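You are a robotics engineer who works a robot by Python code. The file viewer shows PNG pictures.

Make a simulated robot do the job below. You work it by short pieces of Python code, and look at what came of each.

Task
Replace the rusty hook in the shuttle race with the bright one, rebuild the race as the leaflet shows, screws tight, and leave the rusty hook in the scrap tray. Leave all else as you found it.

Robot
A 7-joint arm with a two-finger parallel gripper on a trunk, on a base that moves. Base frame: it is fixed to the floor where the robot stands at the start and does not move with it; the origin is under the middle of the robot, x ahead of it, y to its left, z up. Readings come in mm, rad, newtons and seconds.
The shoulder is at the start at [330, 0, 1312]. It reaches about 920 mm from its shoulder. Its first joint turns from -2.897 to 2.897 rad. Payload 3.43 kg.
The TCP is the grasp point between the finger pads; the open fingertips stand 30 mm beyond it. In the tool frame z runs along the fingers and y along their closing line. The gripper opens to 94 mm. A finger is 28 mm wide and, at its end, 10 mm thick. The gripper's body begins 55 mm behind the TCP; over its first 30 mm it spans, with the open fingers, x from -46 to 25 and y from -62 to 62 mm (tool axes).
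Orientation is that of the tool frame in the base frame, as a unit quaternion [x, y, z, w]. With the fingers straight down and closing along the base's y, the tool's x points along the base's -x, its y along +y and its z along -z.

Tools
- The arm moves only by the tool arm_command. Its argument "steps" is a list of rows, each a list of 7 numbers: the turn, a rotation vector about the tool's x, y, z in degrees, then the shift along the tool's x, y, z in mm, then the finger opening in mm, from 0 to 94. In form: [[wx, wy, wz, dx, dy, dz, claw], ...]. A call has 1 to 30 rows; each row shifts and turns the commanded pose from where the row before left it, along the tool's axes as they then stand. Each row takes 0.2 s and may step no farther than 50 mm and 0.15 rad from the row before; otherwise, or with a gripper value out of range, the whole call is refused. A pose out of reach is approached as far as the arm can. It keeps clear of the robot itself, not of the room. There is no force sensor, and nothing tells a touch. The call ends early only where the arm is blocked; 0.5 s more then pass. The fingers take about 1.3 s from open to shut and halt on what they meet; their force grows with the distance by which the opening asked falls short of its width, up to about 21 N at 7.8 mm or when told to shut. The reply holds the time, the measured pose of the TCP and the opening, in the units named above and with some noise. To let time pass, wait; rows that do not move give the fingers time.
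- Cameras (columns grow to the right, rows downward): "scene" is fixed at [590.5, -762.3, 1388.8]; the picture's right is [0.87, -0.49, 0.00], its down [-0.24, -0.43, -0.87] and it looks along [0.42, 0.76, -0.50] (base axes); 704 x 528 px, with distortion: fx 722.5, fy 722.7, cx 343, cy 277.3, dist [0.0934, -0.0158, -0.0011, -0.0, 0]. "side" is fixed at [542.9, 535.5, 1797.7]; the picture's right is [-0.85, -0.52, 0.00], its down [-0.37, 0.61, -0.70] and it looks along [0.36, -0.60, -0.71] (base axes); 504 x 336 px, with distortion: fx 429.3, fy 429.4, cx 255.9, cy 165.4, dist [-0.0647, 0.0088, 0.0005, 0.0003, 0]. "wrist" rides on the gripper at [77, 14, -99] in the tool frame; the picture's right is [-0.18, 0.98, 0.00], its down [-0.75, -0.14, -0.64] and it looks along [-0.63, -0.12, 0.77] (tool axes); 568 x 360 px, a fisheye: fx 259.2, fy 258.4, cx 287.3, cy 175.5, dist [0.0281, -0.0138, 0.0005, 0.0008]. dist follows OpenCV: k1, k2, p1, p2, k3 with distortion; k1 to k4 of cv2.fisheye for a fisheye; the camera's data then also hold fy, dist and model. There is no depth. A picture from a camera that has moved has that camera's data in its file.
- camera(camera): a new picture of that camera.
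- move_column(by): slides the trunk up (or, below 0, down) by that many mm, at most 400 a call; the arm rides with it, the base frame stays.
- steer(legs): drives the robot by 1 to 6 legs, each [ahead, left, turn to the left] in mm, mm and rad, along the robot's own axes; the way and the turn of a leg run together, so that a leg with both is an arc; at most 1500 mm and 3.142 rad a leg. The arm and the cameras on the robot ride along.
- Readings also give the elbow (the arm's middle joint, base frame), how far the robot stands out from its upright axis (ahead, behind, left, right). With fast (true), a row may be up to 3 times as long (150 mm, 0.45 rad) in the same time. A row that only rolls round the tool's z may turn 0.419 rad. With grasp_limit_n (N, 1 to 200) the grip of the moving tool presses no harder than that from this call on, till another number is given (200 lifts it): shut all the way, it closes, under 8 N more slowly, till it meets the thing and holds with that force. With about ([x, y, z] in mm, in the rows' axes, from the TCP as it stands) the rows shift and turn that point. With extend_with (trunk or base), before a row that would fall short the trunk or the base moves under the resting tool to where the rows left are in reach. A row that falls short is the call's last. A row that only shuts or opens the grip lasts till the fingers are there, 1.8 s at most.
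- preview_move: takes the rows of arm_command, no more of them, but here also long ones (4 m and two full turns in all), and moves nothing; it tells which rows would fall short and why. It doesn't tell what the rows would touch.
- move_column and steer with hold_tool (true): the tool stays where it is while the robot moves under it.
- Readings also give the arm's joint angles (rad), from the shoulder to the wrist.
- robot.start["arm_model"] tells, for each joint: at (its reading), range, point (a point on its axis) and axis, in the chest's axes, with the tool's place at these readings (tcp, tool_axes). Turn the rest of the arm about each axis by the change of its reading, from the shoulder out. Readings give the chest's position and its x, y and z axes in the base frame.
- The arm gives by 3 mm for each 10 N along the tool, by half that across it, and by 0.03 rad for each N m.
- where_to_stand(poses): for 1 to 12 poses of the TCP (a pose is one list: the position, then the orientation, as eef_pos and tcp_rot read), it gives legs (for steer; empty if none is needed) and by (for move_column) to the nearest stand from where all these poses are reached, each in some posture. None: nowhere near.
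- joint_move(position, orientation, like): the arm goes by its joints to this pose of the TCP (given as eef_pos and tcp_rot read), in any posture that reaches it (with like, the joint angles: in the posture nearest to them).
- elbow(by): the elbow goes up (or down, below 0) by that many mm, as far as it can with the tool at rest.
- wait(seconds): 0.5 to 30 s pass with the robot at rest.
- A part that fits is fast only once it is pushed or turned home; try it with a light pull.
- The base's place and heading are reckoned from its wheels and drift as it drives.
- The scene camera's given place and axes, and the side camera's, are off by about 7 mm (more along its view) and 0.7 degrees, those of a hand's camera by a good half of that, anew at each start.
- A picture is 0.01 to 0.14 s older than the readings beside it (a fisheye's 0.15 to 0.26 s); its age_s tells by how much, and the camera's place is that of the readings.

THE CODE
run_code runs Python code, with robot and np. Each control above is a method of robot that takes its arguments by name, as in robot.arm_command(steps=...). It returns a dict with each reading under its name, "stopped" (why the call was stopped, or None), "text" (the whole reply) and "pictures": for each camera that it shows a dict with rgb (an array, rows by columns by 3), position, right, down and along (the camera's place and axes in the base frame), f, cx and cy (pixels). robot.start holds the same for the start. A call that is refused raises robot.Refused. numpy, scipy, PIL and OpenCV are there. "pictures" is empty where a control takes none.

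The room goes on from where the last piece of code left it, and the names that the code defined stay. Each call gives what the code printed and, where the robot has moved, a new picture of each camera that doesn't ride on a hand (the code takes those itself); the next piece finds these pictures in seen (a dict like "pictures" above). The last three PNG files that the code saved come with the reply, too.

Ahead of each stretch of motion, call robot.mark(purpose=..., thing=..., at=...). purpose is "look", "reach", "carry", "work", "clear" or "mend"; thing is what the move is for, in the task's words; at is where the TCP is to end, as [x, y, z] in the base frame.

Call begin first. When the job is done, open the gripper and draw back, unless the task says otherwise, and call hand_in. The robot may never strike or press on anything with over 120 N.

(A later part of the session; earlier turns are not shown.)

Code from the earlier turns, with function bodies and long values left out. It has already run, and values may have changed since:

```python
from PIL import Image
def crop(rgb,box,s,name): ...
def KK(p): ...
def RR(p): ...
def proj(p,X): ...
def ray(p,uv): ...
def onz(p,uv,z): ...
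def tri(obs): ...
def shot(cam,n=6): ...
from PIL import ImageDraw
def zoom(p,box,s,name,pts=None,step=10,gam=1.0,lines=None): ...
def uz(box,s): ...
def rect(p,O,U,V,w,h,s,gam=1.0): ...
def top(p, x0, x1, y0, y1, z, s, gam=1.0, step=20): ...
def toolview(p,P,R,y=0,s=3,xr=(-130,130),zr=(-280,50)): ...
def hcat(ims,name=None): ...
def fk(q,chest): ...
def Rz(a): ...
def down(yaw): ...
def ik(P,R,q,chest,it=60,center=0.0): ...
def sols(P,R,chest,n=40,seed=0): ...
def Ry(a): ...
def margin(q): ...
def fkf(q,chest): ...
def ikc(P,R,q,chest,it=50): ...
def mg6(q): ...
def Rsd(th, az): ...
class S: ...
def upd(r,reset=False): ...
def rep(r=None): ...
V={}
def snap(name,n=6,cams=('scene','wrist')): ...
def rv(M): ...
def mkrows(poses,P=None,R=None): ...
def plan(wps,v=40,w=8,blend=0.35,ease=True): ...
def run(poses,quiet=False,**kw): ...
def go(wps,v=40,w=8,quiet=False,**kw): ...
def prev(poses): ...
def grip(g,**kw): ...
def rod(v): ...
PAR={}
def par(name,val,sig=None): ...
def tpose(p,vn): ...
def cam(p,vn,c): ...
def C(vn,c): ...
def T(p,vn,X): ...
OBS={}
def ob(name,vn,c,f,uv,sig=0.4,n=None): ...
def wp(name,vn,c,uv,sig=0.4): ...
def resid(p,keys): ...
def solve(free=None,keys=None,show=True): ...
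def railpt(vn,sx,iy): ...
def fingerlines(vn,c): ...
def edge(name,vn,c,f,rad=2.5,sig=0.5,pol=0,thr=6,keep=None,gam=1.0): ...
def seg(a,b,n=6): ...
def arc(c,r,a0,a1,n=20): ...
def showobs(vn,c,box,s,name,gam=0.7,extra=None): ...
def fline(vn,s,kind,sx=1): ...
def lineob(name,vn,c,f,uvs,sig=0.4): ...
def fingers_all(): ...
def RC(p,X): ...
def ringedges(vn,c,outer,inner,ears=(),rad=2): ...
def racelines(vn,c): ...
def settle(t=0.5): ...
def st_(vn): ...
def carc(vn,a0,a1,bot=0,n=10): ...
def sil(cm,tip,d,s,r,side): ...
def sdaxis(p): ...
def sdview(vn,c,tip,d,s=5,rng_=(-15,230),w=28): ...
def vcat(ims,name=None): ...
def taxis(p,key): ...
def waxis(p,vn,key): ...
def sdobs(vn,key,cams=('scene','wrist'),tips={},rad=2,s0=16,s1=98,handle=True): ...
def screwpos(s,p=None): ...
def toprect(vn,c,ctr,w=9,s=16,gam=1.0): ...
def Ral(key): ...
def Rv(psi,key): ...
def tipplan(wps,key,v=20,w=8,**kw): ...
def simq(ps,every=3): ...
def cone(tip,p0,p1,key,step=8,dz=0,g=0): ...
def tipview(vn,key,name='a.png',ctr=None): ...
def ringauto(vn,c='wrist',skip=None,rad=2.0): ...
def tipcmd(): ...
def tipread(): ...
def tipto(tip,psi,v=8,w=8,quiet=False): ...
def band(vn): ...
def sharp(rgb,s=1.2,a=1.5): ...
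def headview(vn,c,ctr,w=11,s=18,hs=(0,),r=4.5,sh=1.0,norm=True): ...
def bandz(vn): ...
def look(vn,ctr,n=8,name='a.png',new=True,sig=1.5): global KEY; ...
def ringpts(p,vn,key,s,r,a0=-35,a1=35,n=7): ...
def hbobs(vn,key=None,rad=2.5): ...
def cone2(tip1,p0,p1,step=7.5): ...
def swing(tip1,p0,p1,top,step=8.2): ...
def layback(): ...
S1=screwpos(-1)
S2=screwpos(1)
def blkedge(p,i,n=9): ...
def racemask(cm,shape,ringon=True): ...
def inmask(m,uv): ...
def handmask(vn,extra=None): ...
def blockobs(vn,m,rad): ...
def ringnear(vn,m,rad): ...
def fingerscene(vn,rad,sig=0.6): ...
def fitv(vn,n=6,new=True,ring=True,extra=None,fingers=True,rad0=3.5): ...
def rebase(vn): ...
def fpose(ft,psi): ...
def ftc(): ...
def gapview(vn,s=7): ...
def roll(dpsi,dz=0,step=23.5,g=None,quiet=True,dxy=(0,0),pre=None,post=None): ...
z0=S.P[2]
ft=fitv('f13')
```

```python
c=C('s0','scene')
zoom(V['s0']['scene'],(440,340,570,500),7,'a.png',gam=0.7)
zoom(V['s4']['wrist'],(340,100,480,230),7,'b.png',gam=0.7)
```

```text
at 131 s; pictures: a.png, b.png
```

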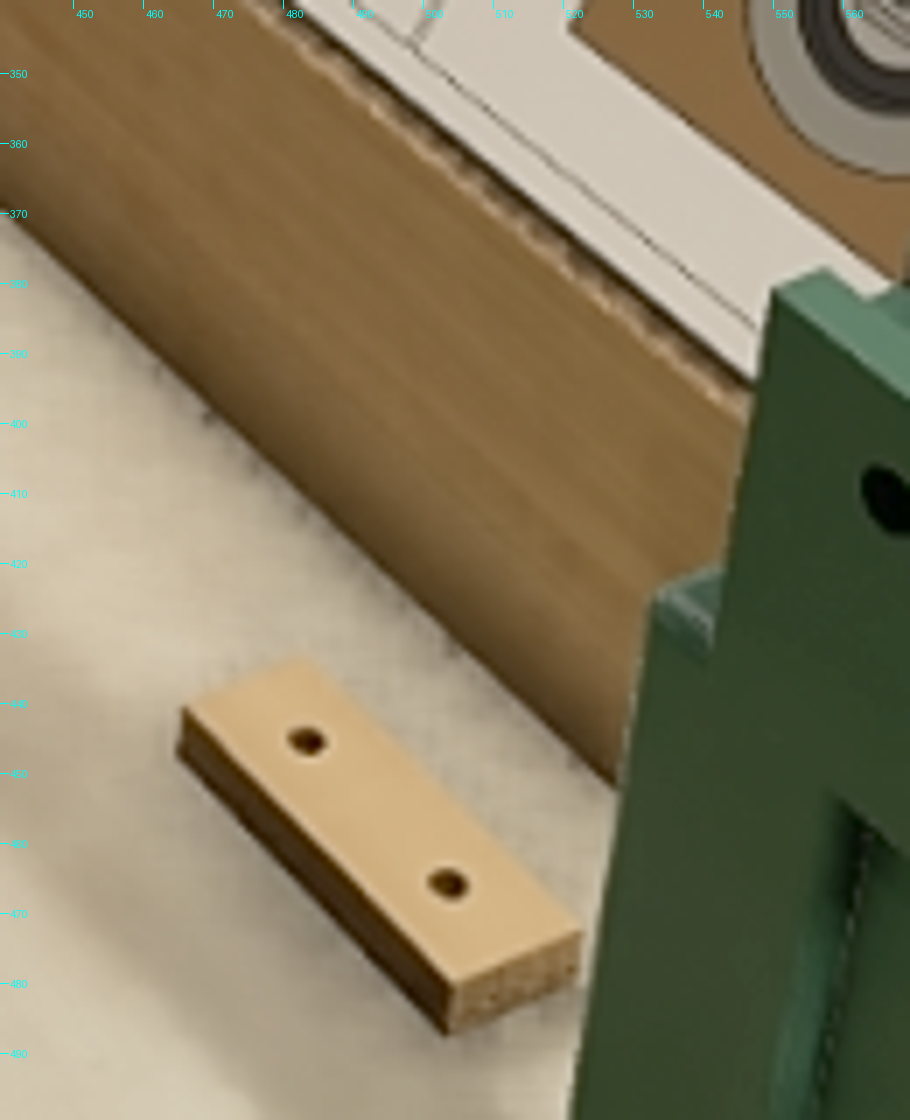

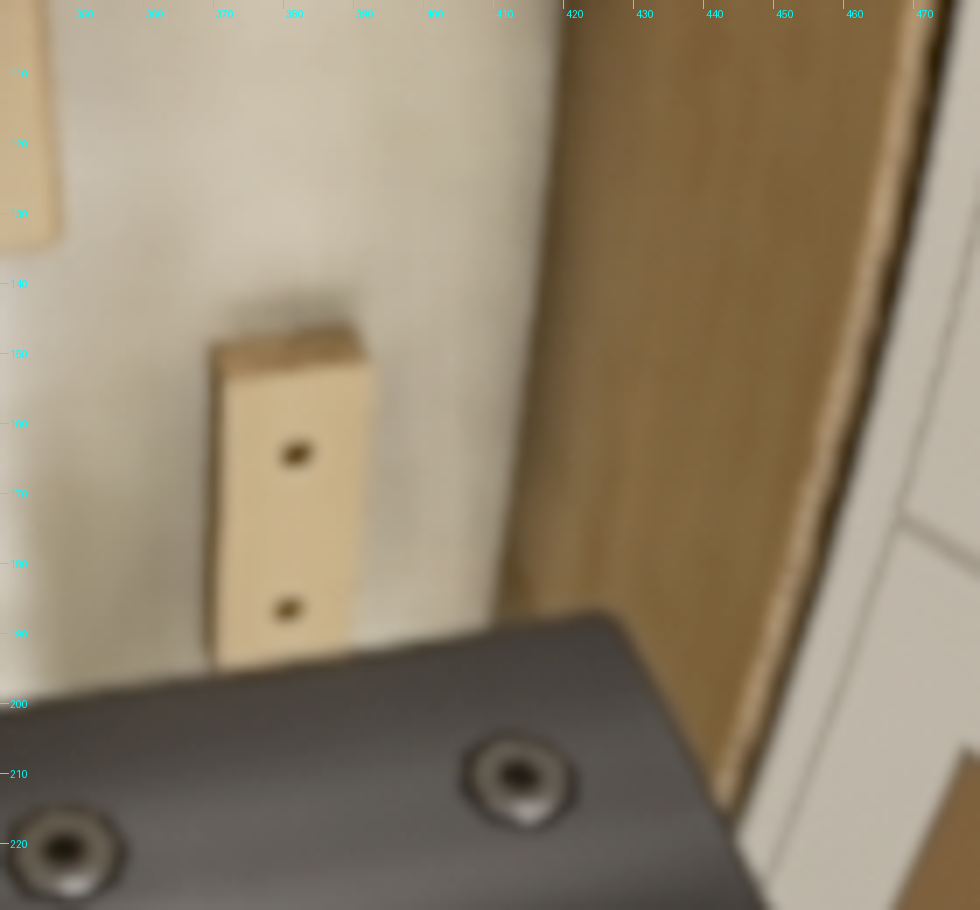

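```python
A=uz((440,340),7); B=uz((340,100),7); w4=C('s4','wrist')
print('foot',onz(c,[A(0,208),A(617,788)],780.3),onz(w4,[B(558,0),B(493,615)],780.3))
def onx(p,uv,x):
    d=ray(p,uv); return np.squeeze(p['position']+d*((x-p['position'][0])/d[:,0])[:,None])
print('top edge',onx(c,[A(748,425)],1088),onx(w4,[B(712,790),B(810,460)],1089))
print('leaflet edge',tri([(c,A(415,49)),(w4,B(900,518))]))
print('rack',onz(c,[A(185,707),A(303,655),A(583,930),A(453,985)],790),onz(c,[A(178,752),A(447,1036)],780.3),onz(c,[A(308,741),A(448,884)],790))
print(onz(w4,[B(297,454),B(289,609)],790),PAR['hole+'],PAR['hole-'])
# side box of the gripper from the scene picture s2
c2=C('s2','scene'); P2,R2=tpose(PAR,'s2'); D=uz((305,185),7); ct=dict(c2); ct['position']=(c2['position']-P2)@R2
for k,xy in{'low left':(492,568),'low right':(672,520),'top left':(492,360)}.items():
    d=ray(c2,D(*xy))[0]@R2; o=ct['position']; print(k,o+d*(-46-o[0])/d[0])
```

```text
foot [[1092.91 -136.28  780.3 ]
 [1089.31 -311.31  780.3 ]] [[1090.06 -215.35  780.3 ]
 [1087.77 -343.14  780.3 ]]
top edge [1088.   -326.55  867.9 ] [[1089.   -300.43  864.94]
 [1089.   -236.75  867.61]]
leaflet edge (array([1096.08, -237.61,  879.62]), [array([-0.1,  0.1]), array([0.2, 0.1])])
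rack [[1032.12 -270.3   790.  ]
 [1056.98 -269.89  790.  ]
 [1055.5  -339.52  790.  ]
 [1030.27 -338.73  790.  ]] [[1031.68 -270.23  780.3 ]
 [1029.65 -339.56  780.3 ]] [[1044.74 -286.28  790.  ]
 [1043.62 -321.93  790.  ]]
[[1043.73 -287.07  790.  ]
 [1042.93 -322.36  790.  ]] [1043.65 -286.53  790.64] [1043.07 -322.23  790.44]
low left [-46.   -15.08 -60.22]
low right [-46.    15.25 -60.32]
top left [-46.   -15.86 -93.83]
at 131 s; pictures: none, as the robot has not moved
```

```python
H1=np.array([1043.2,-322.2,790.3]); H2=np.array([1044.1,-286.5,790.3])
robot.mark(purpose='carry',thing='near screw, to the screw rack',at=(H1+[0,0,31]).round().tolist())
go([(S.Pc+[0,0,18],None,0,5)]); 
v=snap('f14',4); gapview('f14').save('c.png')
zoom(v['scene'],(355,365,425,430),10,'b.png',gam=0.7)
```

```text
t 132.7 stopped None P [ 961.8 -211.1  882. ] dP [-0.77 -0.28 -4.63] dR [0.15 0.05 0.2 ] g 8.0 q [-0.91  0.65  1.48  1.61 -0.65 -1.66 -2.85] elb [714.6, 15.0, 1090.9] chest [546.2, -144.0, 1382.8]
at 133 s; pictures: scene, side, c.png, b.png
```

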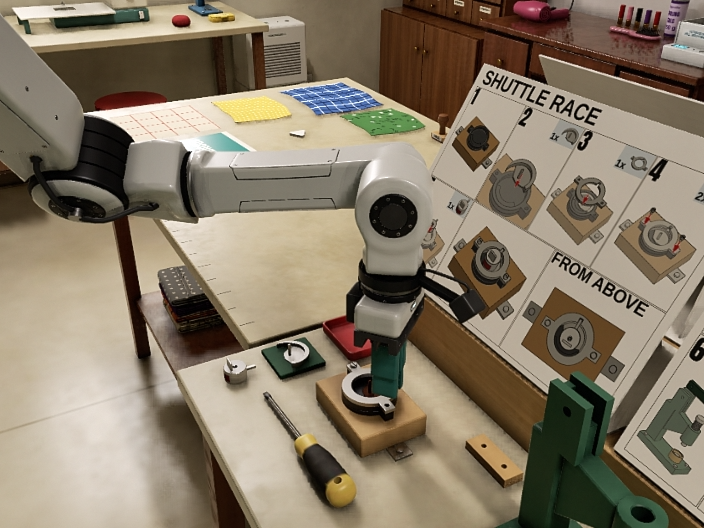

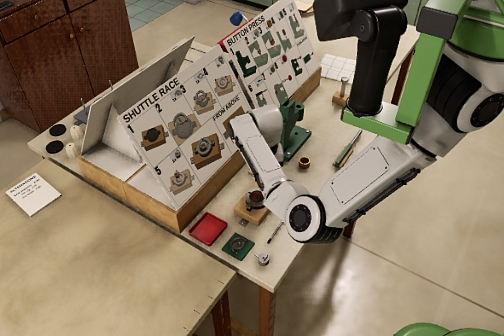

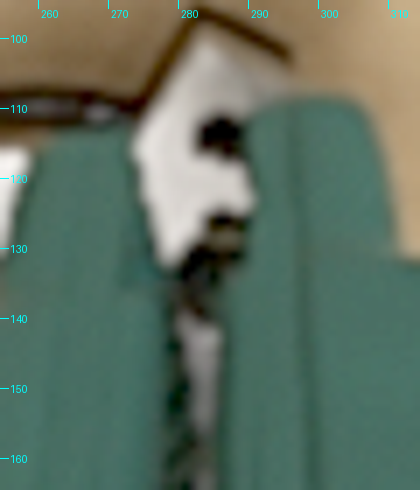

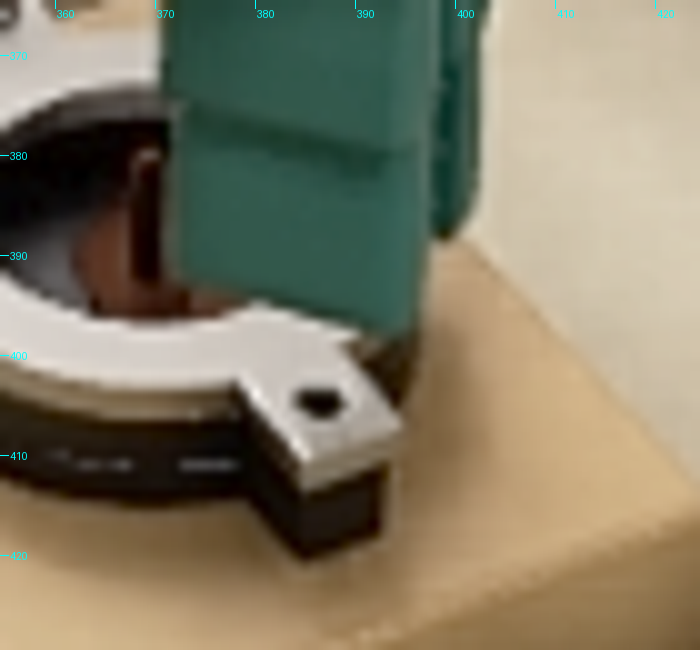

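```python
S.Pc=S.Pc+np.array([-1.3,0.8,-3.7])
go([([990,-262,872],down(52),0)]); S.psi=52; settle()
ft=fitv('f15',8,ring=True)
def toolpic(vn,c,s=14,xr=(-16,16),zr=(14,46),plane='y',gam=0.6):
    P,R=tpose(PAR,vn); cm=C(vn,c); ax=R[:,1] if plane=='y' else R[:,0]
    o=rect(cm,P+ax*xr[0]+R[:,2]*zr[0],ax,R[:,2],xr[1]-xr[0],zr[1]-zr[0],s,gam); im=Image.fromarray(o); d=ImageDraw.Draw(im)
    for x in range(-60,60,5): d.line([(x-xr[0])*s,0,(x-xr[0])*s,8],fill=(0,255,255)); d.text(((x-xr[0])*s+2,8),str(x),fill=(0,255,255))
    for z in range(0,80,5): d.line([0,(z-zr[0])*s,8,(z-zr[0])*s],fill=(0,255,255)); d.text((10,(z-zr[0])*s-5),str(z),fill=(0,255,255))
    for z in range(0,im.height,10): d.point([-xr[0]*s,z],fill=(0,255,0))
    return im
hcat([toolpic('f15','scene'),toolpic('f15','wrist'),gapview('f15')],'a.png')
```

```text
t 135.2 stopped None P [ 991.5 -262.3  872.8] dP [ 1.5 -0.3  0.8] dR [ 0.2  -0.16  0.46] g 8.0 q [-0.65  0.88  1.6   1.4  -0.89 -1.45 -1.74] elb [797.3, -4.9, 1142.3] chest [546.2, -144.1, 1382.1]
t 135.7 stopped None P [ 991.5 -262.2  872.5] dP [ 1.5 -0.2  0.5] dR [0.1  0.05 0.36] g 8.0 q [-0.65  0.88  1.6   1.4  -0.89 -1.44 -1.73] elb [797.3, -4.9, 1142.3] chest [546.2, -144.1, 1382.1]
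f15 fingertip [ 990.41 -260.72  842.45] +- [0.31 0.34 0.44] | true-cmd [0.41 1.28 0.45] [0.52 0.03 0.61] true-read [-1.06  1.42 -0.05]
at 136 s; pictures: scene, side, a.png
```

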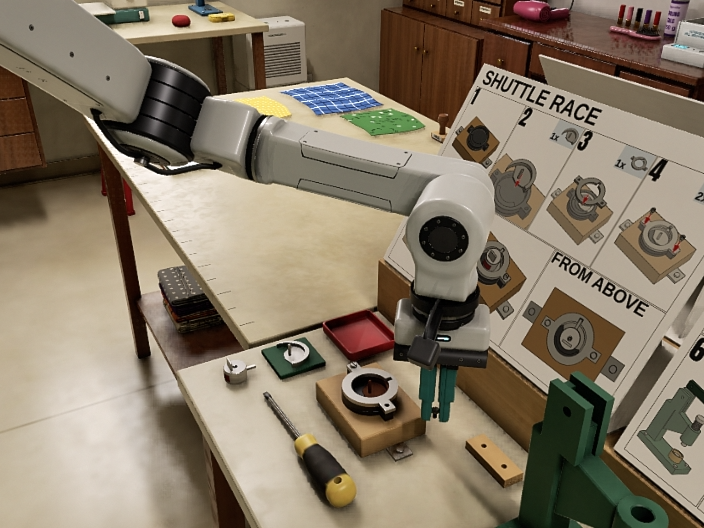

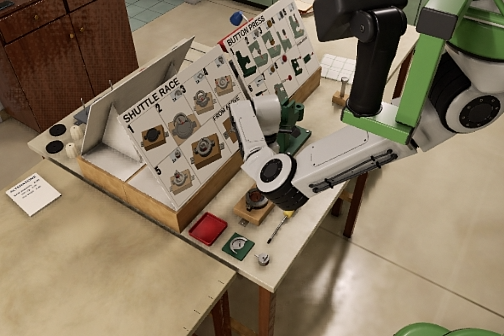

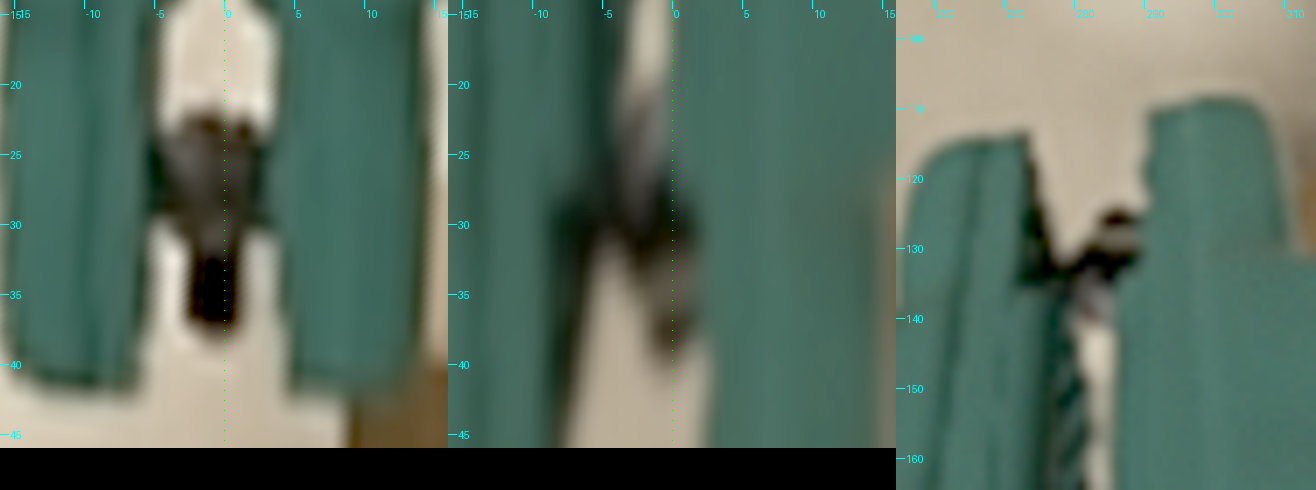

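```python
P,R=fpose(H1+[-0.8,-0.6,12],-1.5)
ps=plan([(P+[-6,6,22],R,0,25),(P,R,0,10)]); simq(ps,3)
run(ps); S.psi=-1.5; settle()
v=snap('r1',8); par('e_r1',np.zeros(6),[1.2,1.2,1.2,.004,.004,.004])
par('rack',[1043.65,-304.5,790.3,np.radians(-1.5)]); par('kdim',[12.5,34.6,17.9],[1,1,0.5])
def KC(p,X): r=p['rack']; return np.array(X,float)@rod([0,0,r[3]]).T+r[:3]
def rackedge(p,i,n=7):
    a,b,h=p['kdim']; c=np.array([[a,b,0],[-a,b,0],[-a,-b,0],[a,-b,0]]); A_,B_=c[i],c[(i+1)%4]; return KC(p,seg(A_+(B_-A_)*.1,B_+(A_-B_)*.1,n))
def racklines(vn,c): 
    a,b,h=PAR['kdim']; return [proj(C(vn,c),L) for L in(KC(PAR,[[a,b,0],[-a,b,0],[-a,-b,0],[a,-b,0],[a,b,0]]),KC(PAR,arc([0,h,0],2.6,0,360)),KC(PAR,arc([0,-h,0],2.6,0,360)))]
zoom(v['wrist'],(220,70,390,190),7,'a.png',gam=0.7,lines=racklines('r1','wrist'))
zoom(v['scene'],(450,340,570,500),6,'b.png',gam=0.7,lines=racklines('r1','scene')+fingerlines('r1','scene'))
```

```text
0 [ 993. -265.  871.] [-0.63  0.88  1.61  1.39 -0.89 -1.43 -1.68] 0.0 [ 798.   -5. 1146.] [1066. -197. 1076.]
3 [1011. -287.  864.] [-0.52  0.93  1.61  1.26 -0.96 -1.36 -1.31] 0.0 [ 822.  -31. 1159.] [1085. -220. 1069.]
6 [1032. -311.  856.] [-0.39  0.97  1.61  1.12 -1.03 -1.29 -0.89] 0.0 [ 842.  -63. 1171.] [1104. -243. 1061.]
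9 [1041. -322.  836.] [-0.31  0.96  1.59  0.98 -1.05 -1.23 -0.74] 0.0 [ 846.  -87. 1168.] [1111. -250. 1041.]
10 [1042. -323.  832.] [-0.3   0.95  1.59  0.96 -1.05 -1.22 -0.74] 0.0 [ 846.  -90. 1167.] [1111. -250. 1037.]
t 138.2 stopped None P [1043.2 -324.5  832. ] dP [ 0.8 -1.7 -0.3] dR [0.   0.11 0.47] g 8.0 q [-0.3   0.95  1.57  0.96 -1.04 -1.23 -0.74] elb [842.6, -94.9, 1164.9] chest [546.3, -144.2, 1382.9]
t 138.7 stopped None P [1043.1 -324.5  832.2] dP [ 0.7 -1.7 -0.1] dR [0.   0.11 0.47] g 8.0 q [-0.3   0.95  1.57  0.96 -1.04 -1.23 -0.74] elb [842.6, -94.9, 1164.9] chest [546.2, -144.1, 1382.9]
at 139 s; pictures: scene, side, a.png, b.png
```

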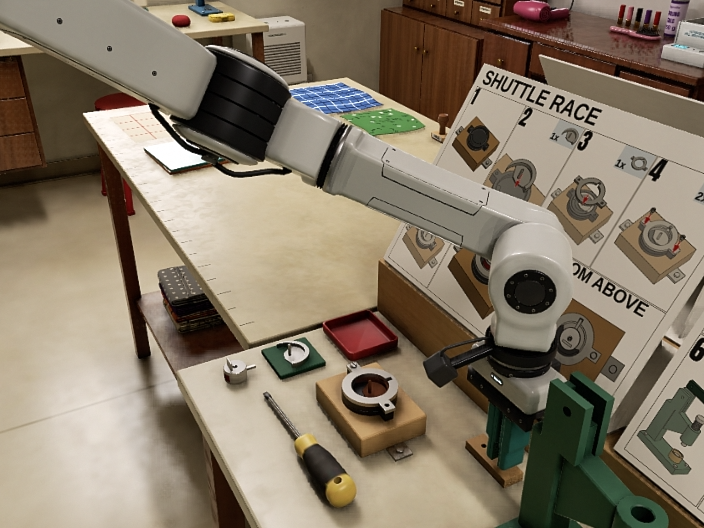

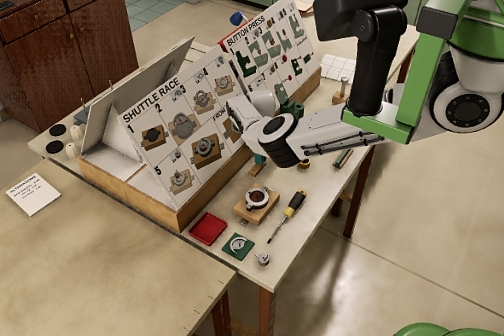

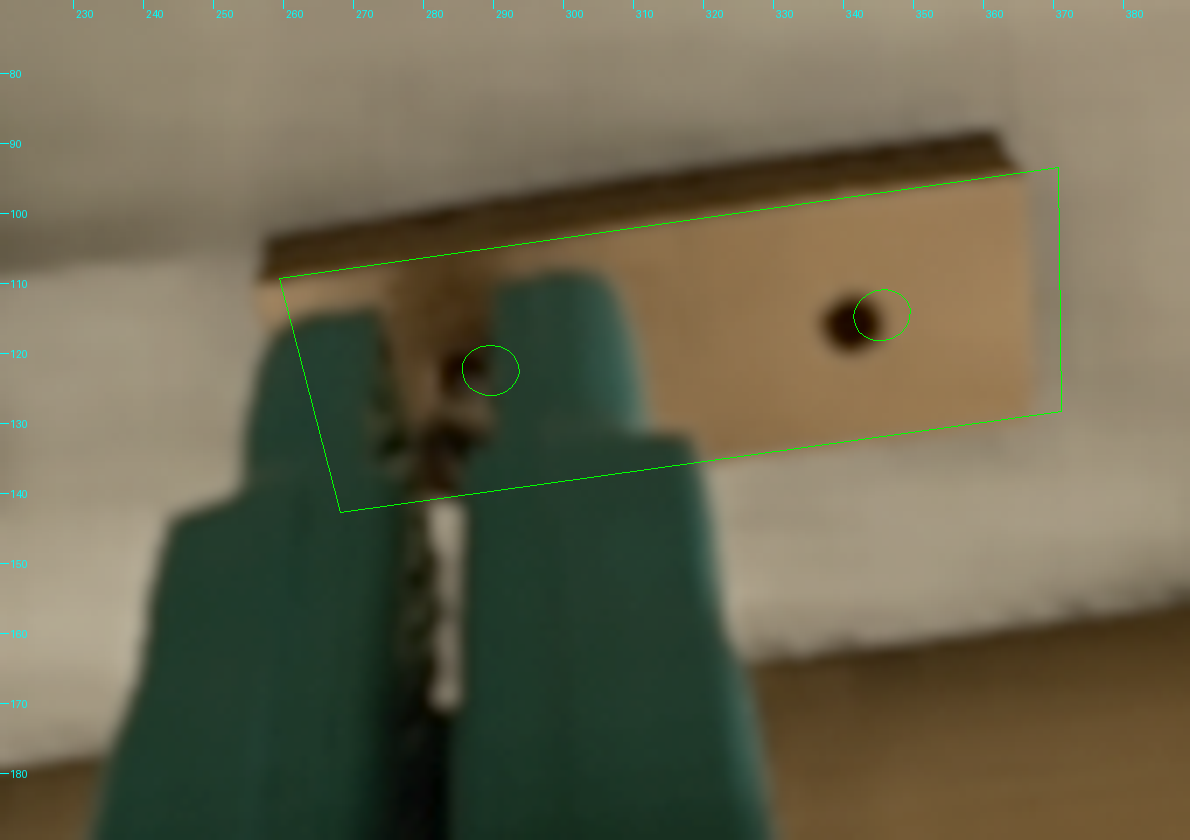

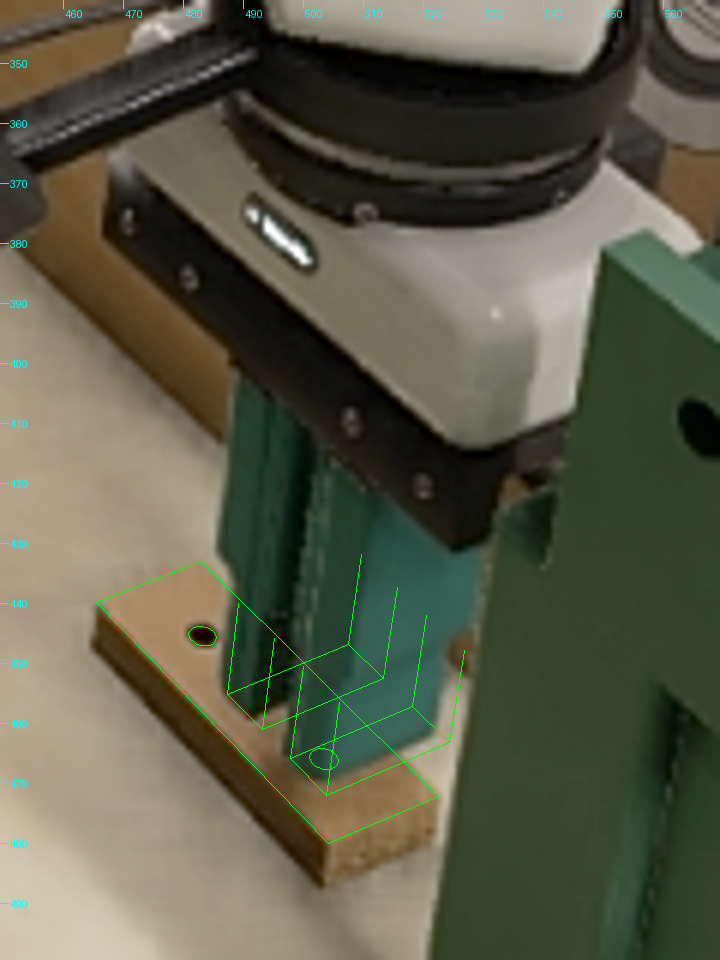

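```python
def holeobs(name,vn,c,f,r=2.6,rad=2,keep=None,sig=0.6): edge(name,vn,c,lambda p:f(p)+arc([0,0,0],r,0,330,12),rad,sig,keep=keep)
def rackobs(vn,rad=2,holes=(1,),extra=None):
    m=handmask(vn,extra); cm=C(vn,'wrist')
    for i in range(4): edge(f'k{i}',vn,'wrist',lambda p,i=i:rackedge(p,i),rad,0.6,keep=~inmask(m,proj(cm,rackedge(PAR,i))),thr=3)
    for s in holes: holeobs(f'kh{s}',vn,'wrist',lambda p,s=s:KC(p,[0,s*p['kdim'][2],0]),rad=rad)
A=uz((220,70),7); ob('khc','r1','wrist',lambda p:KC(p,[[0,p['kdim'][2],0]]),A(851,324),0.5)
B=uz((450,340),6)
for iy,xy in zip([2,1,-1,-2],[(128,221),(189,277),(351,421),(423,485)]): ob(f'rail{iy}','r1','scene',railpt('r1',1,iy),B(*xy),0.3)
solve(['e_r1'],show=False)
for it in range(2):
    rackobs('r1'); fingerscene('r1',1.5)
    for i in(1,2): edge(f'k{i}','s0','scene',lambda p,i=i:rackedge(p,i),1.5,0.6,thr=3)
    for s in(1,-1): holeobs(f'kh{s}','s0','scene',lambda p,s=s:KC(p,[0,s*p['kdim'][2],0]),rad=1.5)
    for s,xy in((1,(297,454)),(-1,(289,609))): ob(f'khc{s}','s4','wrist',lambda p,s=s:KC(p,[[0,s*p['kdim'][2],0]]),uz((340,100),7)(*xy),0.7)
    solve(['e_r1','rack','kdim'],show=it)
H1=KC(PAR,[0,-PAR['kdim'][2],0]); H2=KC(PAR,[0,PAR['kdim'][2],0]); st_('r1')
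print(H1,H2,T(PAR,'r1',[0,0,36.7])-H1)
showobs('r1','wrist',(245,80,375,160),9,'a.png',extra=racklines('r1','wrist')[1:]+[proj(C('r1','wrist'),T(PAR,'r1',arc([0,0,36.7],2,0,360)))])
```

```text
rms 0.73
e_r1 (array([-0.77,  2.52,  0.66]), array([-0.3 , -0.04, -0.07])) +- [0.42 0.4  0.57]
rack [1043.44 -304.92  790.78   -0.02] +- [0.35 0.32 0.45 0.01]
kdim [12.74 34.47 17.81] +- [0.16 0.19 0.17]
r1 true [1042.33 -321.98  832.86] true-cmd [-0.07  0.82  0.56] [-0.3   0.08  0.39] true-read [-0.77  2.52  0.66]
[1043.06 -322.73  790.78] [1043.82 -287.11  790.78] [-0.77  0.56  5.38]
at 139 s; pictures: a.png
```

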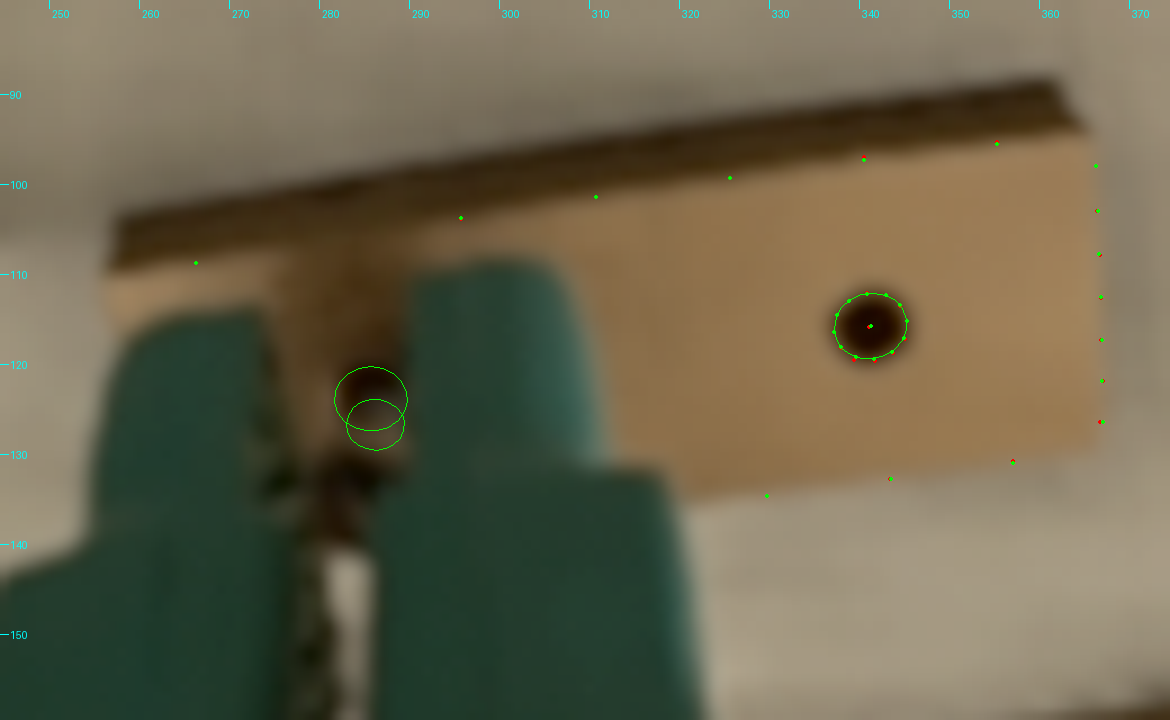

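```python
def rackfit(vn,holes=(1,),n=6,rad0=3):
    snap(vn,n); par('e_'+vn,np.zeros(6),[2,2,2,.004,.004,.004])
    if hasattr(S,'lastoff'):   # start from the last offset against the commanded pose
        PAR['e_'+vn][:3]=V[vn]['Pc']+S.lastoff-V[vn]['P']
    for it in range(3):
        rackobs(vn,[rad0,2,1.5][it],holes); fingerscene(vn,1.5); solve(['e_'+vn],[k for k in OBS if k[1]==vn],show=False)
    P,R=tpose(PAR,vn); S.lastoff=P-V[vn]['Pc']; st_(vn); return P+R@[0,0,30.]
S.lastoff=np.array([-0.07,0.82,0.56])
go([(S.Pc+[0.7,-0.5,-4.4],None,0,3)],quiet=True); settle()
ft=rackfit('r2'); print(T(PAR,'r2',[0,0,36.7])-H1)
showobs('r2','wrist',(245,80,375,160),9,'a.png',extra=racklines('r2','wrist')[1:])
```

```text
t 140.1 stopped None P [1043.6 -323.6  828.9] dP [ 0.5 -0.3  1. ] dR [0.   0.   0.47] g 8.0 q [-0.29  0.94  1.57  0.94 -1.04 -1.22 -0.73] elb [844.2, -91.8, 1165.2] chest [546.2, -144.1, 1382.9]
r2 true [1042.72 -321.41  828.23] true-cmd [-0.38  1.89  0.33] [0.09 0.04 0.38] true-read [-0.88  2.19 -0.67]
[-0.36  1.38  0.75]
at 140 s; pictures: scene, side, a.png
```

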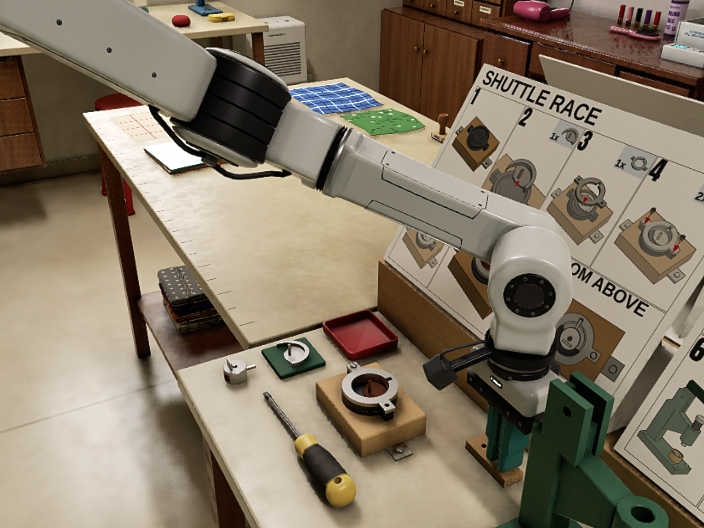

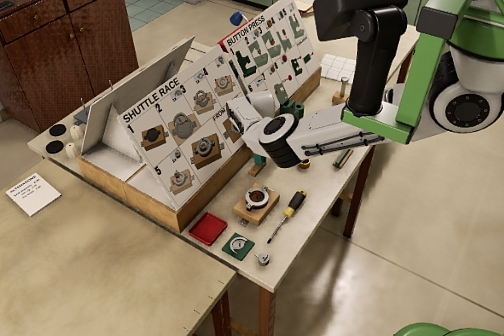

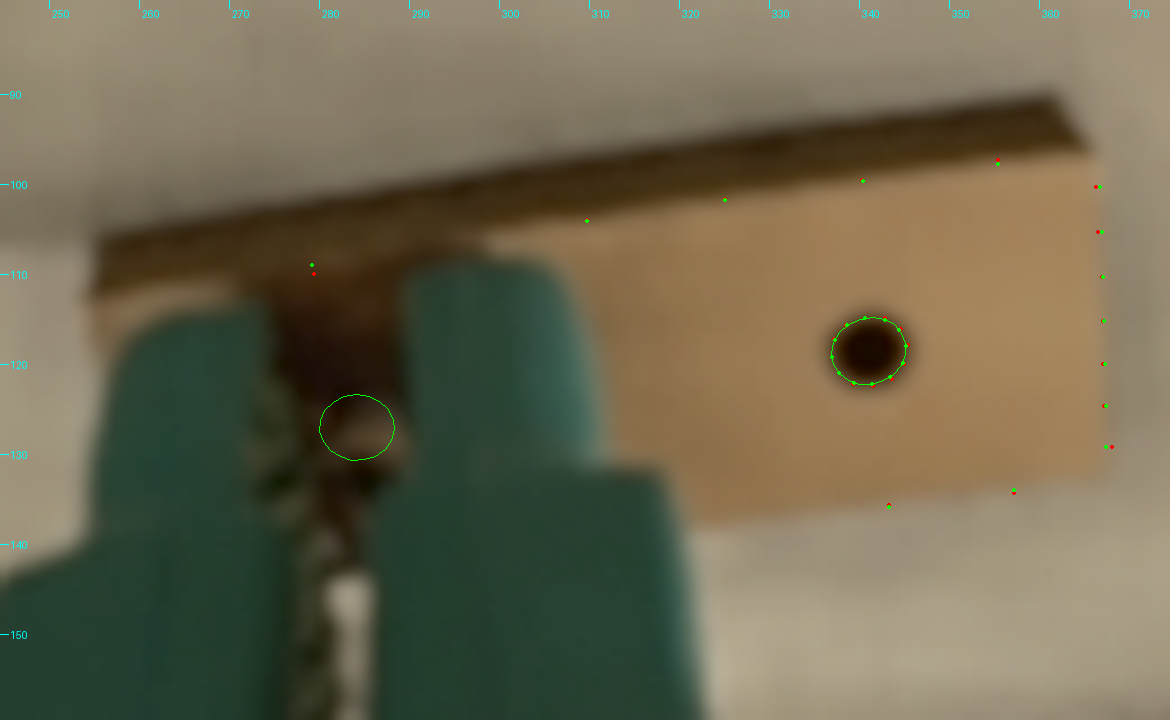

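```python
run([(S.Pc+[0.3,-1.3,-0.2],S.Rc,0)],quiet=True); settle()
ft=rackfit('r3'); print(T(PAR,'r3',[0,0,36.7])-H1)
```

```text
t 141.2 stopped None P [1043.2 -324.4  827. ] dP [-0.2  0.2 -0.7] dR [0.   0.11 0.47] g 8.0 q [-0.29  0.94  1.57  0.94 -1.04 -1.22 -0.73] elb [843.5, -95.5, 1164.1] chest [546.2, -144.1, 1382.9]
r3 true [1042.6  -322.34  827.12] true-cmd [-0.8   2.26 -0.58] [0.05 0.09 0.3 ] true-read [-0.6   2.06  0.12]
[-0.52  0.42 -0.36]
at 141 s; pictures: scene, side
```

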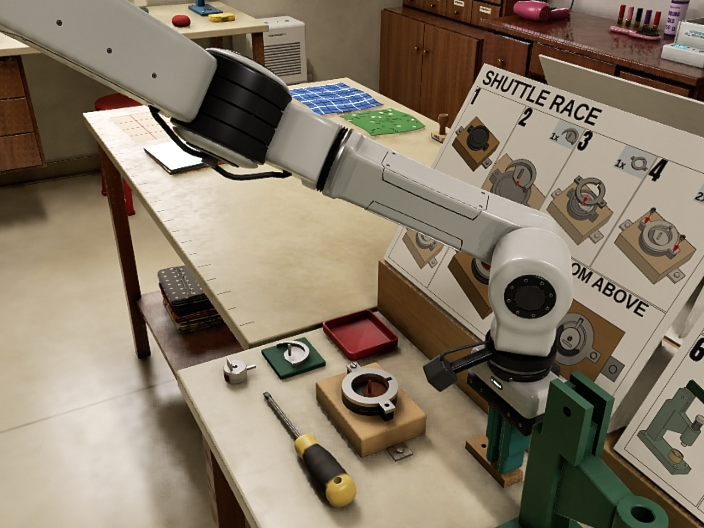

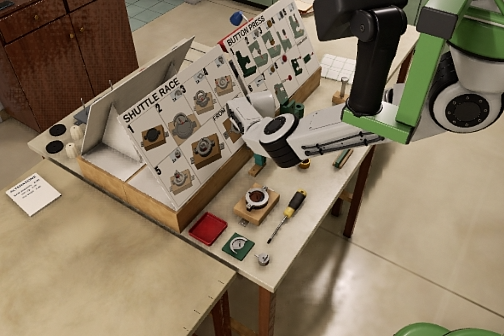

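```python
go([(S.Pc+[0.4,-0.3,-2.5],None,0,1.5)],quiet=True); settle()
ft=rackfit('r4'); print(T(PAR,'r4',[0,0,36.7])-H1)
showobs('r4','wrist',(245,80,375,160),9,'a.png',extra=racklines('r4','wrist')[1:])
```

```text
t 142.9 stopped None P [1044.5 -326.1  825.6] dP [ 0.7 -1.2  0.4] dR [0.   0.11 0.47] g 8.0 q [-0.28  0.94  1.56  0.92 -1.04 -1.21 -0.72] elb [844.7, -96.3, 1165.2] chest [546.2, -144.1, 1382.9]
r4 true [1043.57 -323.76  824.96] true-cmd [-0.23  1.14 -0.24] [0.07 0.1  0.44] true-read [-0.93  2.34 -0.64]
[ 0.46 -0.99 -2.52]
at 143 s; pictures: scene, side, a.png
```

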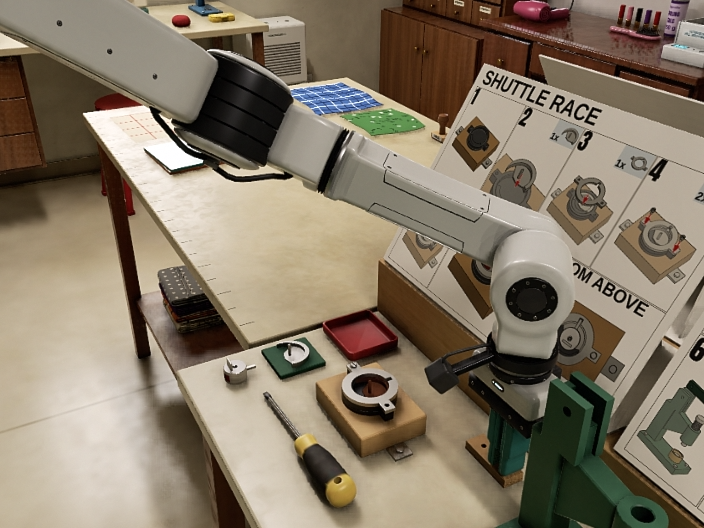

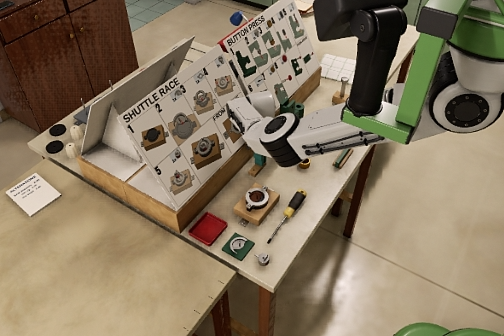

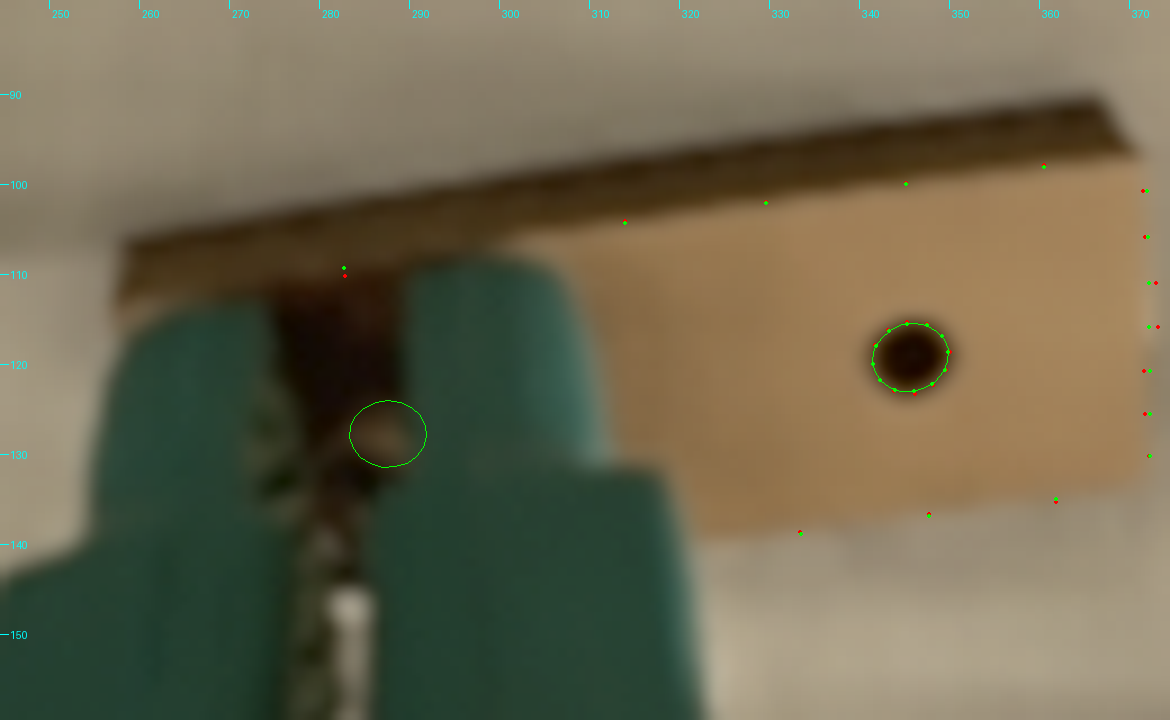

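```python
go([(S.Pc+[-0.2,0.5,-3.2],None,0,1.6)])
robot.mark(purpose='clear',thing='near screw',at=(S.Pc+[0,0,25]).round().tolist())
grip(17); settle()
ft=rackfit('r5'); print(ft-H1)
zoom({'rgb':sharp(V['r5']['wrist']['rgb'])},(245,80,375,160),9,'a.png',gam=0.55)
```

```text
t 143.9 stopped None P [1045.  -324.6  821.6] dP [ 1.4 -0.2 -0.4] dR [0.   0.11 0.47] g 8.0 q [-0.28  0.94  1.56  0.91 -1.04 -1.21 -0.71] elb [843.2, -100.3, 1163.1] chest [546.2, -144.1, 1382.9]
t 144.9 stopped None P [1045.4 -324.5  821.5] dP [ 1.8 -0.1 -0.5] dR [0.   0.11 0.47] g 17.0 q [-0.28  0.94  1.56  0.91 -1.04 -1.2  -0.71] elb [842.0, -101.2, 1162.5] chest [546.2, -144.1, 1382.9]
t 145.4 stopped None P [1045.3 -324.5  821.5] dP [ 1.7 -0.1 -0.5] dR [0.   0.11 0.47] g 17.0 q [-0.28  0.94  1.56  0.91 -1.04 -1.2  -0.71] elb [842.0, -101.2, 1162.5] chest [546.2, -144.1, 1382.9]
r5 true [1044.66 -322.31  821.65] true-cmd [ 1.06  2.09 -0.35] [0.   0.1  0.54] true-read [-0.64  2.19  0.15]
[1.56 0.42 0.87]
at 145 s; pictures: scene, side, a.png
```

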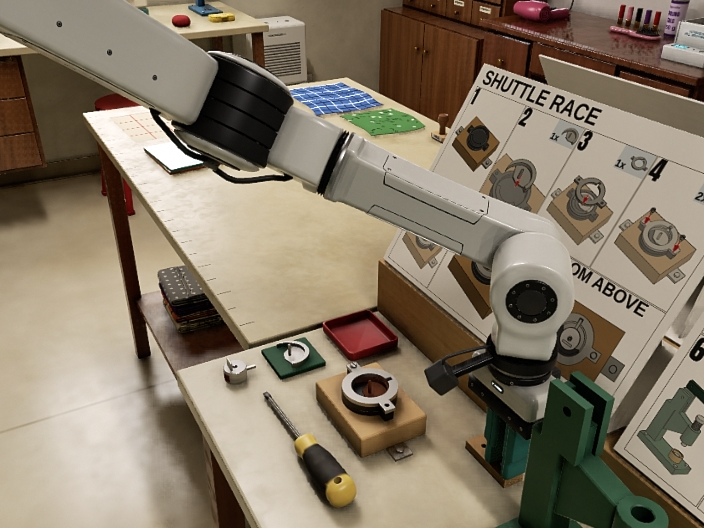

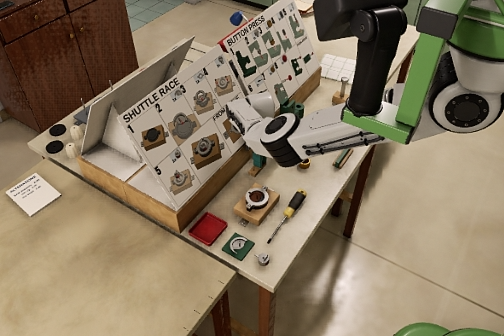

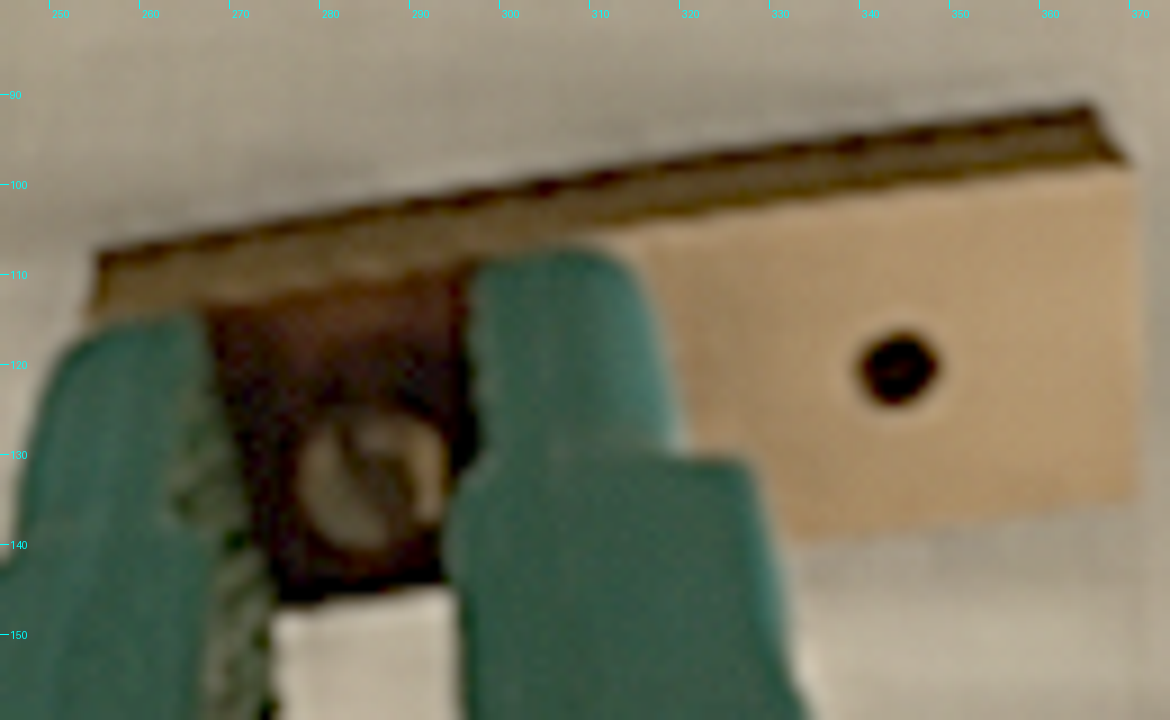

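```python
def path(pts,psi0,v=35,w=15,g=None):
    """pts: (fingertip position, psi, opening[, speed]); upright hand, psi may change by more than 180"""
    wps=[]; p0=ftc(); a0=psi0
    for q in pts:
        p1=np.array(q[0],float); a1=q[1]; n=max(1,int(np.ceil(abs(a1-a0)/90)))
        for i in range(1,n+1):
            P,R=fpose(p0+(p1-p0)*i/n,a0+(a1-a0)*i/n); wps.append((P,R,q[2])+tuple(q[3:4]))
        p0,a0=p1,a1
    return plan(wps,v,w)
def fgo(pts,v=35,w=15,quiet=False):
    ps=path(pts,S.psi,v,w); big=np.linalg.norm(np.array(mkrows(ps))[:,:3],axis=1).max()>8.5
    ok=run(ps,quiet,fast=True) if big else run(ps,quiet); S.psi=pts[-1][1]; return ok
robot.mark(purpose='reach',thing='far screw',at=(S2+[0,0,31.5]).round().tolist())
fgo([(ftc()+[0,0,22],-1.5,17,11),([1005,-255,850],-30,17),([970,-170,852],-130,17),(S2+[0,-0.5,18],-205,17),(S2+[0,-0.8,7.5],-218,17,6)]); settle()
ft=fitv('g1'); print(ft-S2)
showobs('g1','wrist',(170,40,420,215),5,'a.png'); zoom(V['g1']['scene'],(450,420,540,500),8,'b.png')
```

```text
t 149.9 stopped None P [ 963.1 -129.7  864.8] dP [-0.54 -0.87 -0.52] dR [ 0.22 -0.07  0.08] g 17.0 q [-0.78  1.35  2.23  1.5  -1.34 -0.92  2.92] elb [819.2, 83.8, 1278.5] chest [545.1, -143.2, 1382.2]
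t 150.4 stopped None P [ 963.1 -129.8  864.8] dP [-0.54 -0.97 -0.52] dR [ 0.22 -0.07  0.19] g 17.0 q [-0.78  1.35  2.23  1.5  -1.34 -0.92  2.92] elb [819.2, 83.8, 1278.5] chest [545.1, -143.2, 1382.2]
g1 fingertip [ 960.92 -128.92  835.55] +- [0.18 0.2  0.27] | true-cmd [-2.73 -0.09  0.23] [-0.35  0.08  0.34] true-read [-2.22  0.77  0.75]
[-2.73 -0.89  7.73]
at 150 s; pictures: scene, side, a.png, b.png
```

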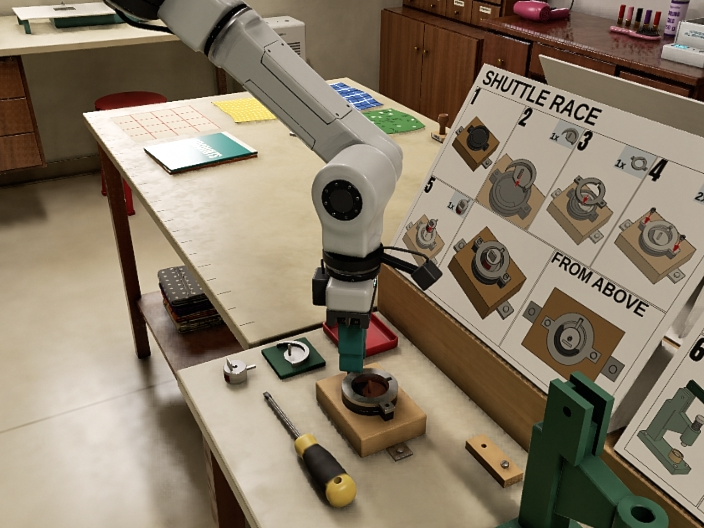

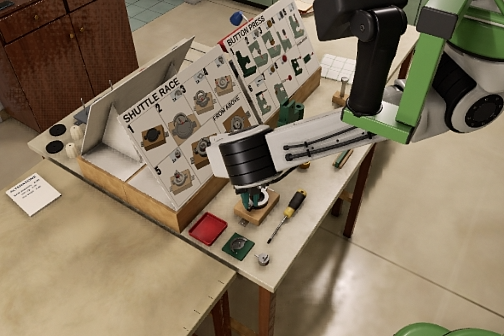

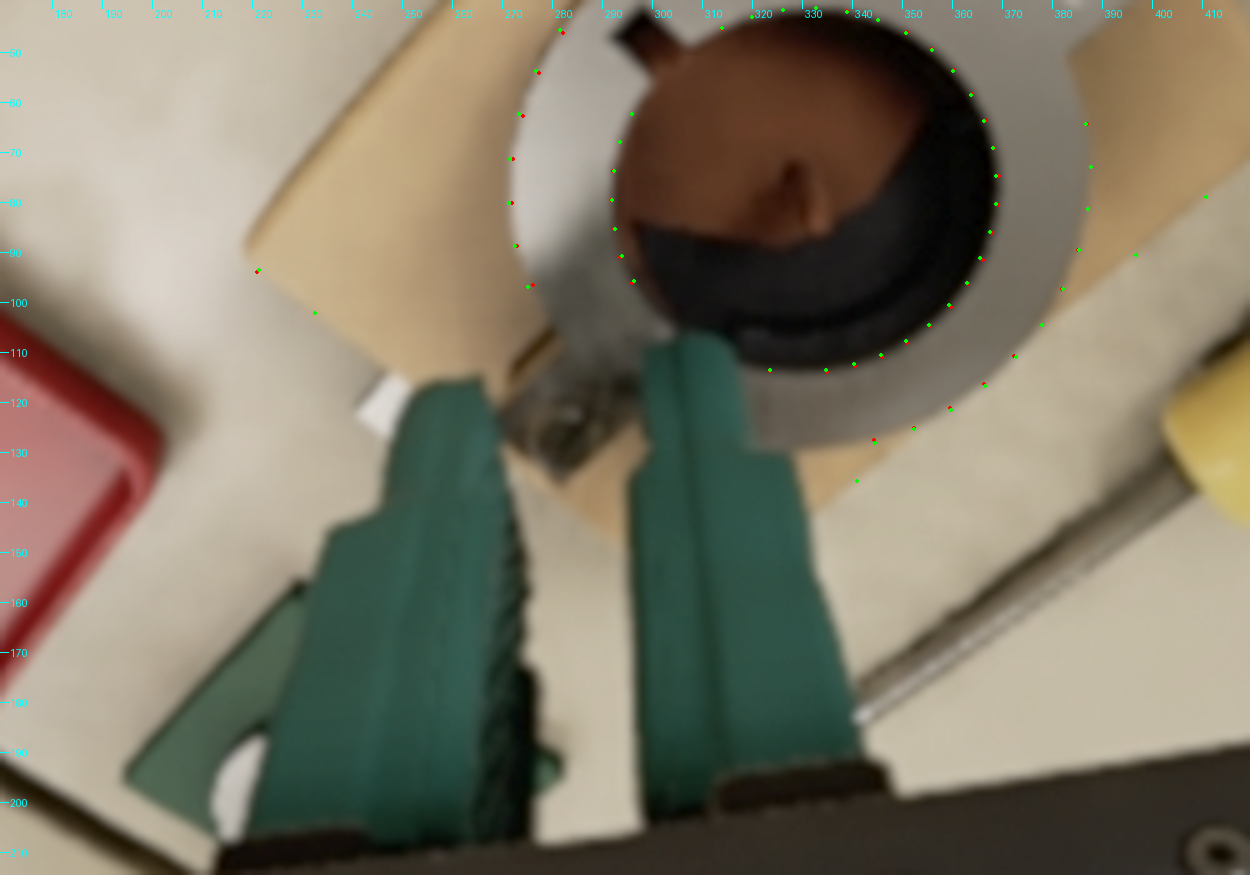

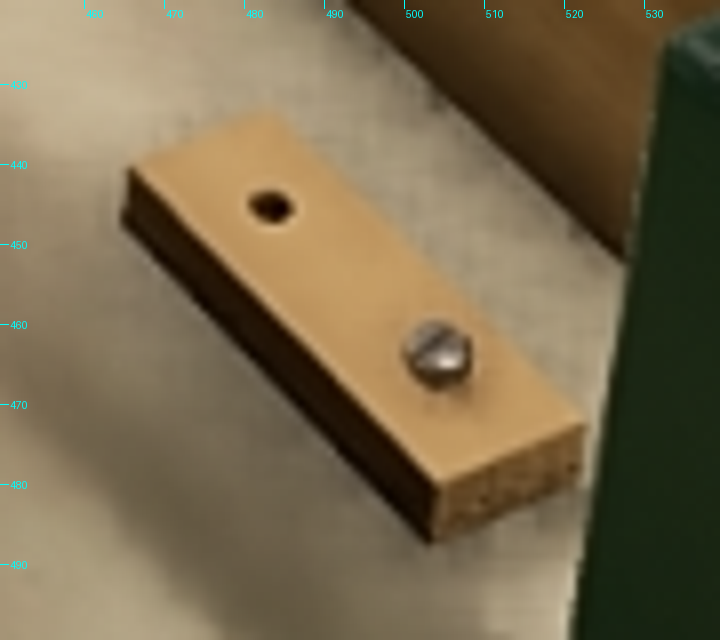

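```python
d=S2+[0,0,1.2]-ft
go([(S.Pc+[d[0],d[1],-2],None,16,3),(S.Pc+d,None,16,3)],quiet=True); settle()
ft=fitv('g2'); print(ft-S2); gapview('g2').save('a.png')
```

```text
t 152.3 stopped None P [ 965.8 -128.6  858.9] dP [-0.57 -0.66  0.11] dR [ 0.22 -0.07  0.19] g 17.0 q [-0.78  1.33  2.23  1.47 -1.34 -0.91  2.94] elb [821.2, 75.9, 1275.0] chest [545.0, -143.2, 1382.2]
g2 fingertip [ 964.54 -127.48  829.35] +- [0.17 0.17 0.27] | true-cmd [-1.83  0.46  0.55] [-0.2  -0.04  0.21] true-read [-1.3   1.01  0.45]
[0.9  0.55 1.52]
at 152 s; pictures: scene, side, a.png
```

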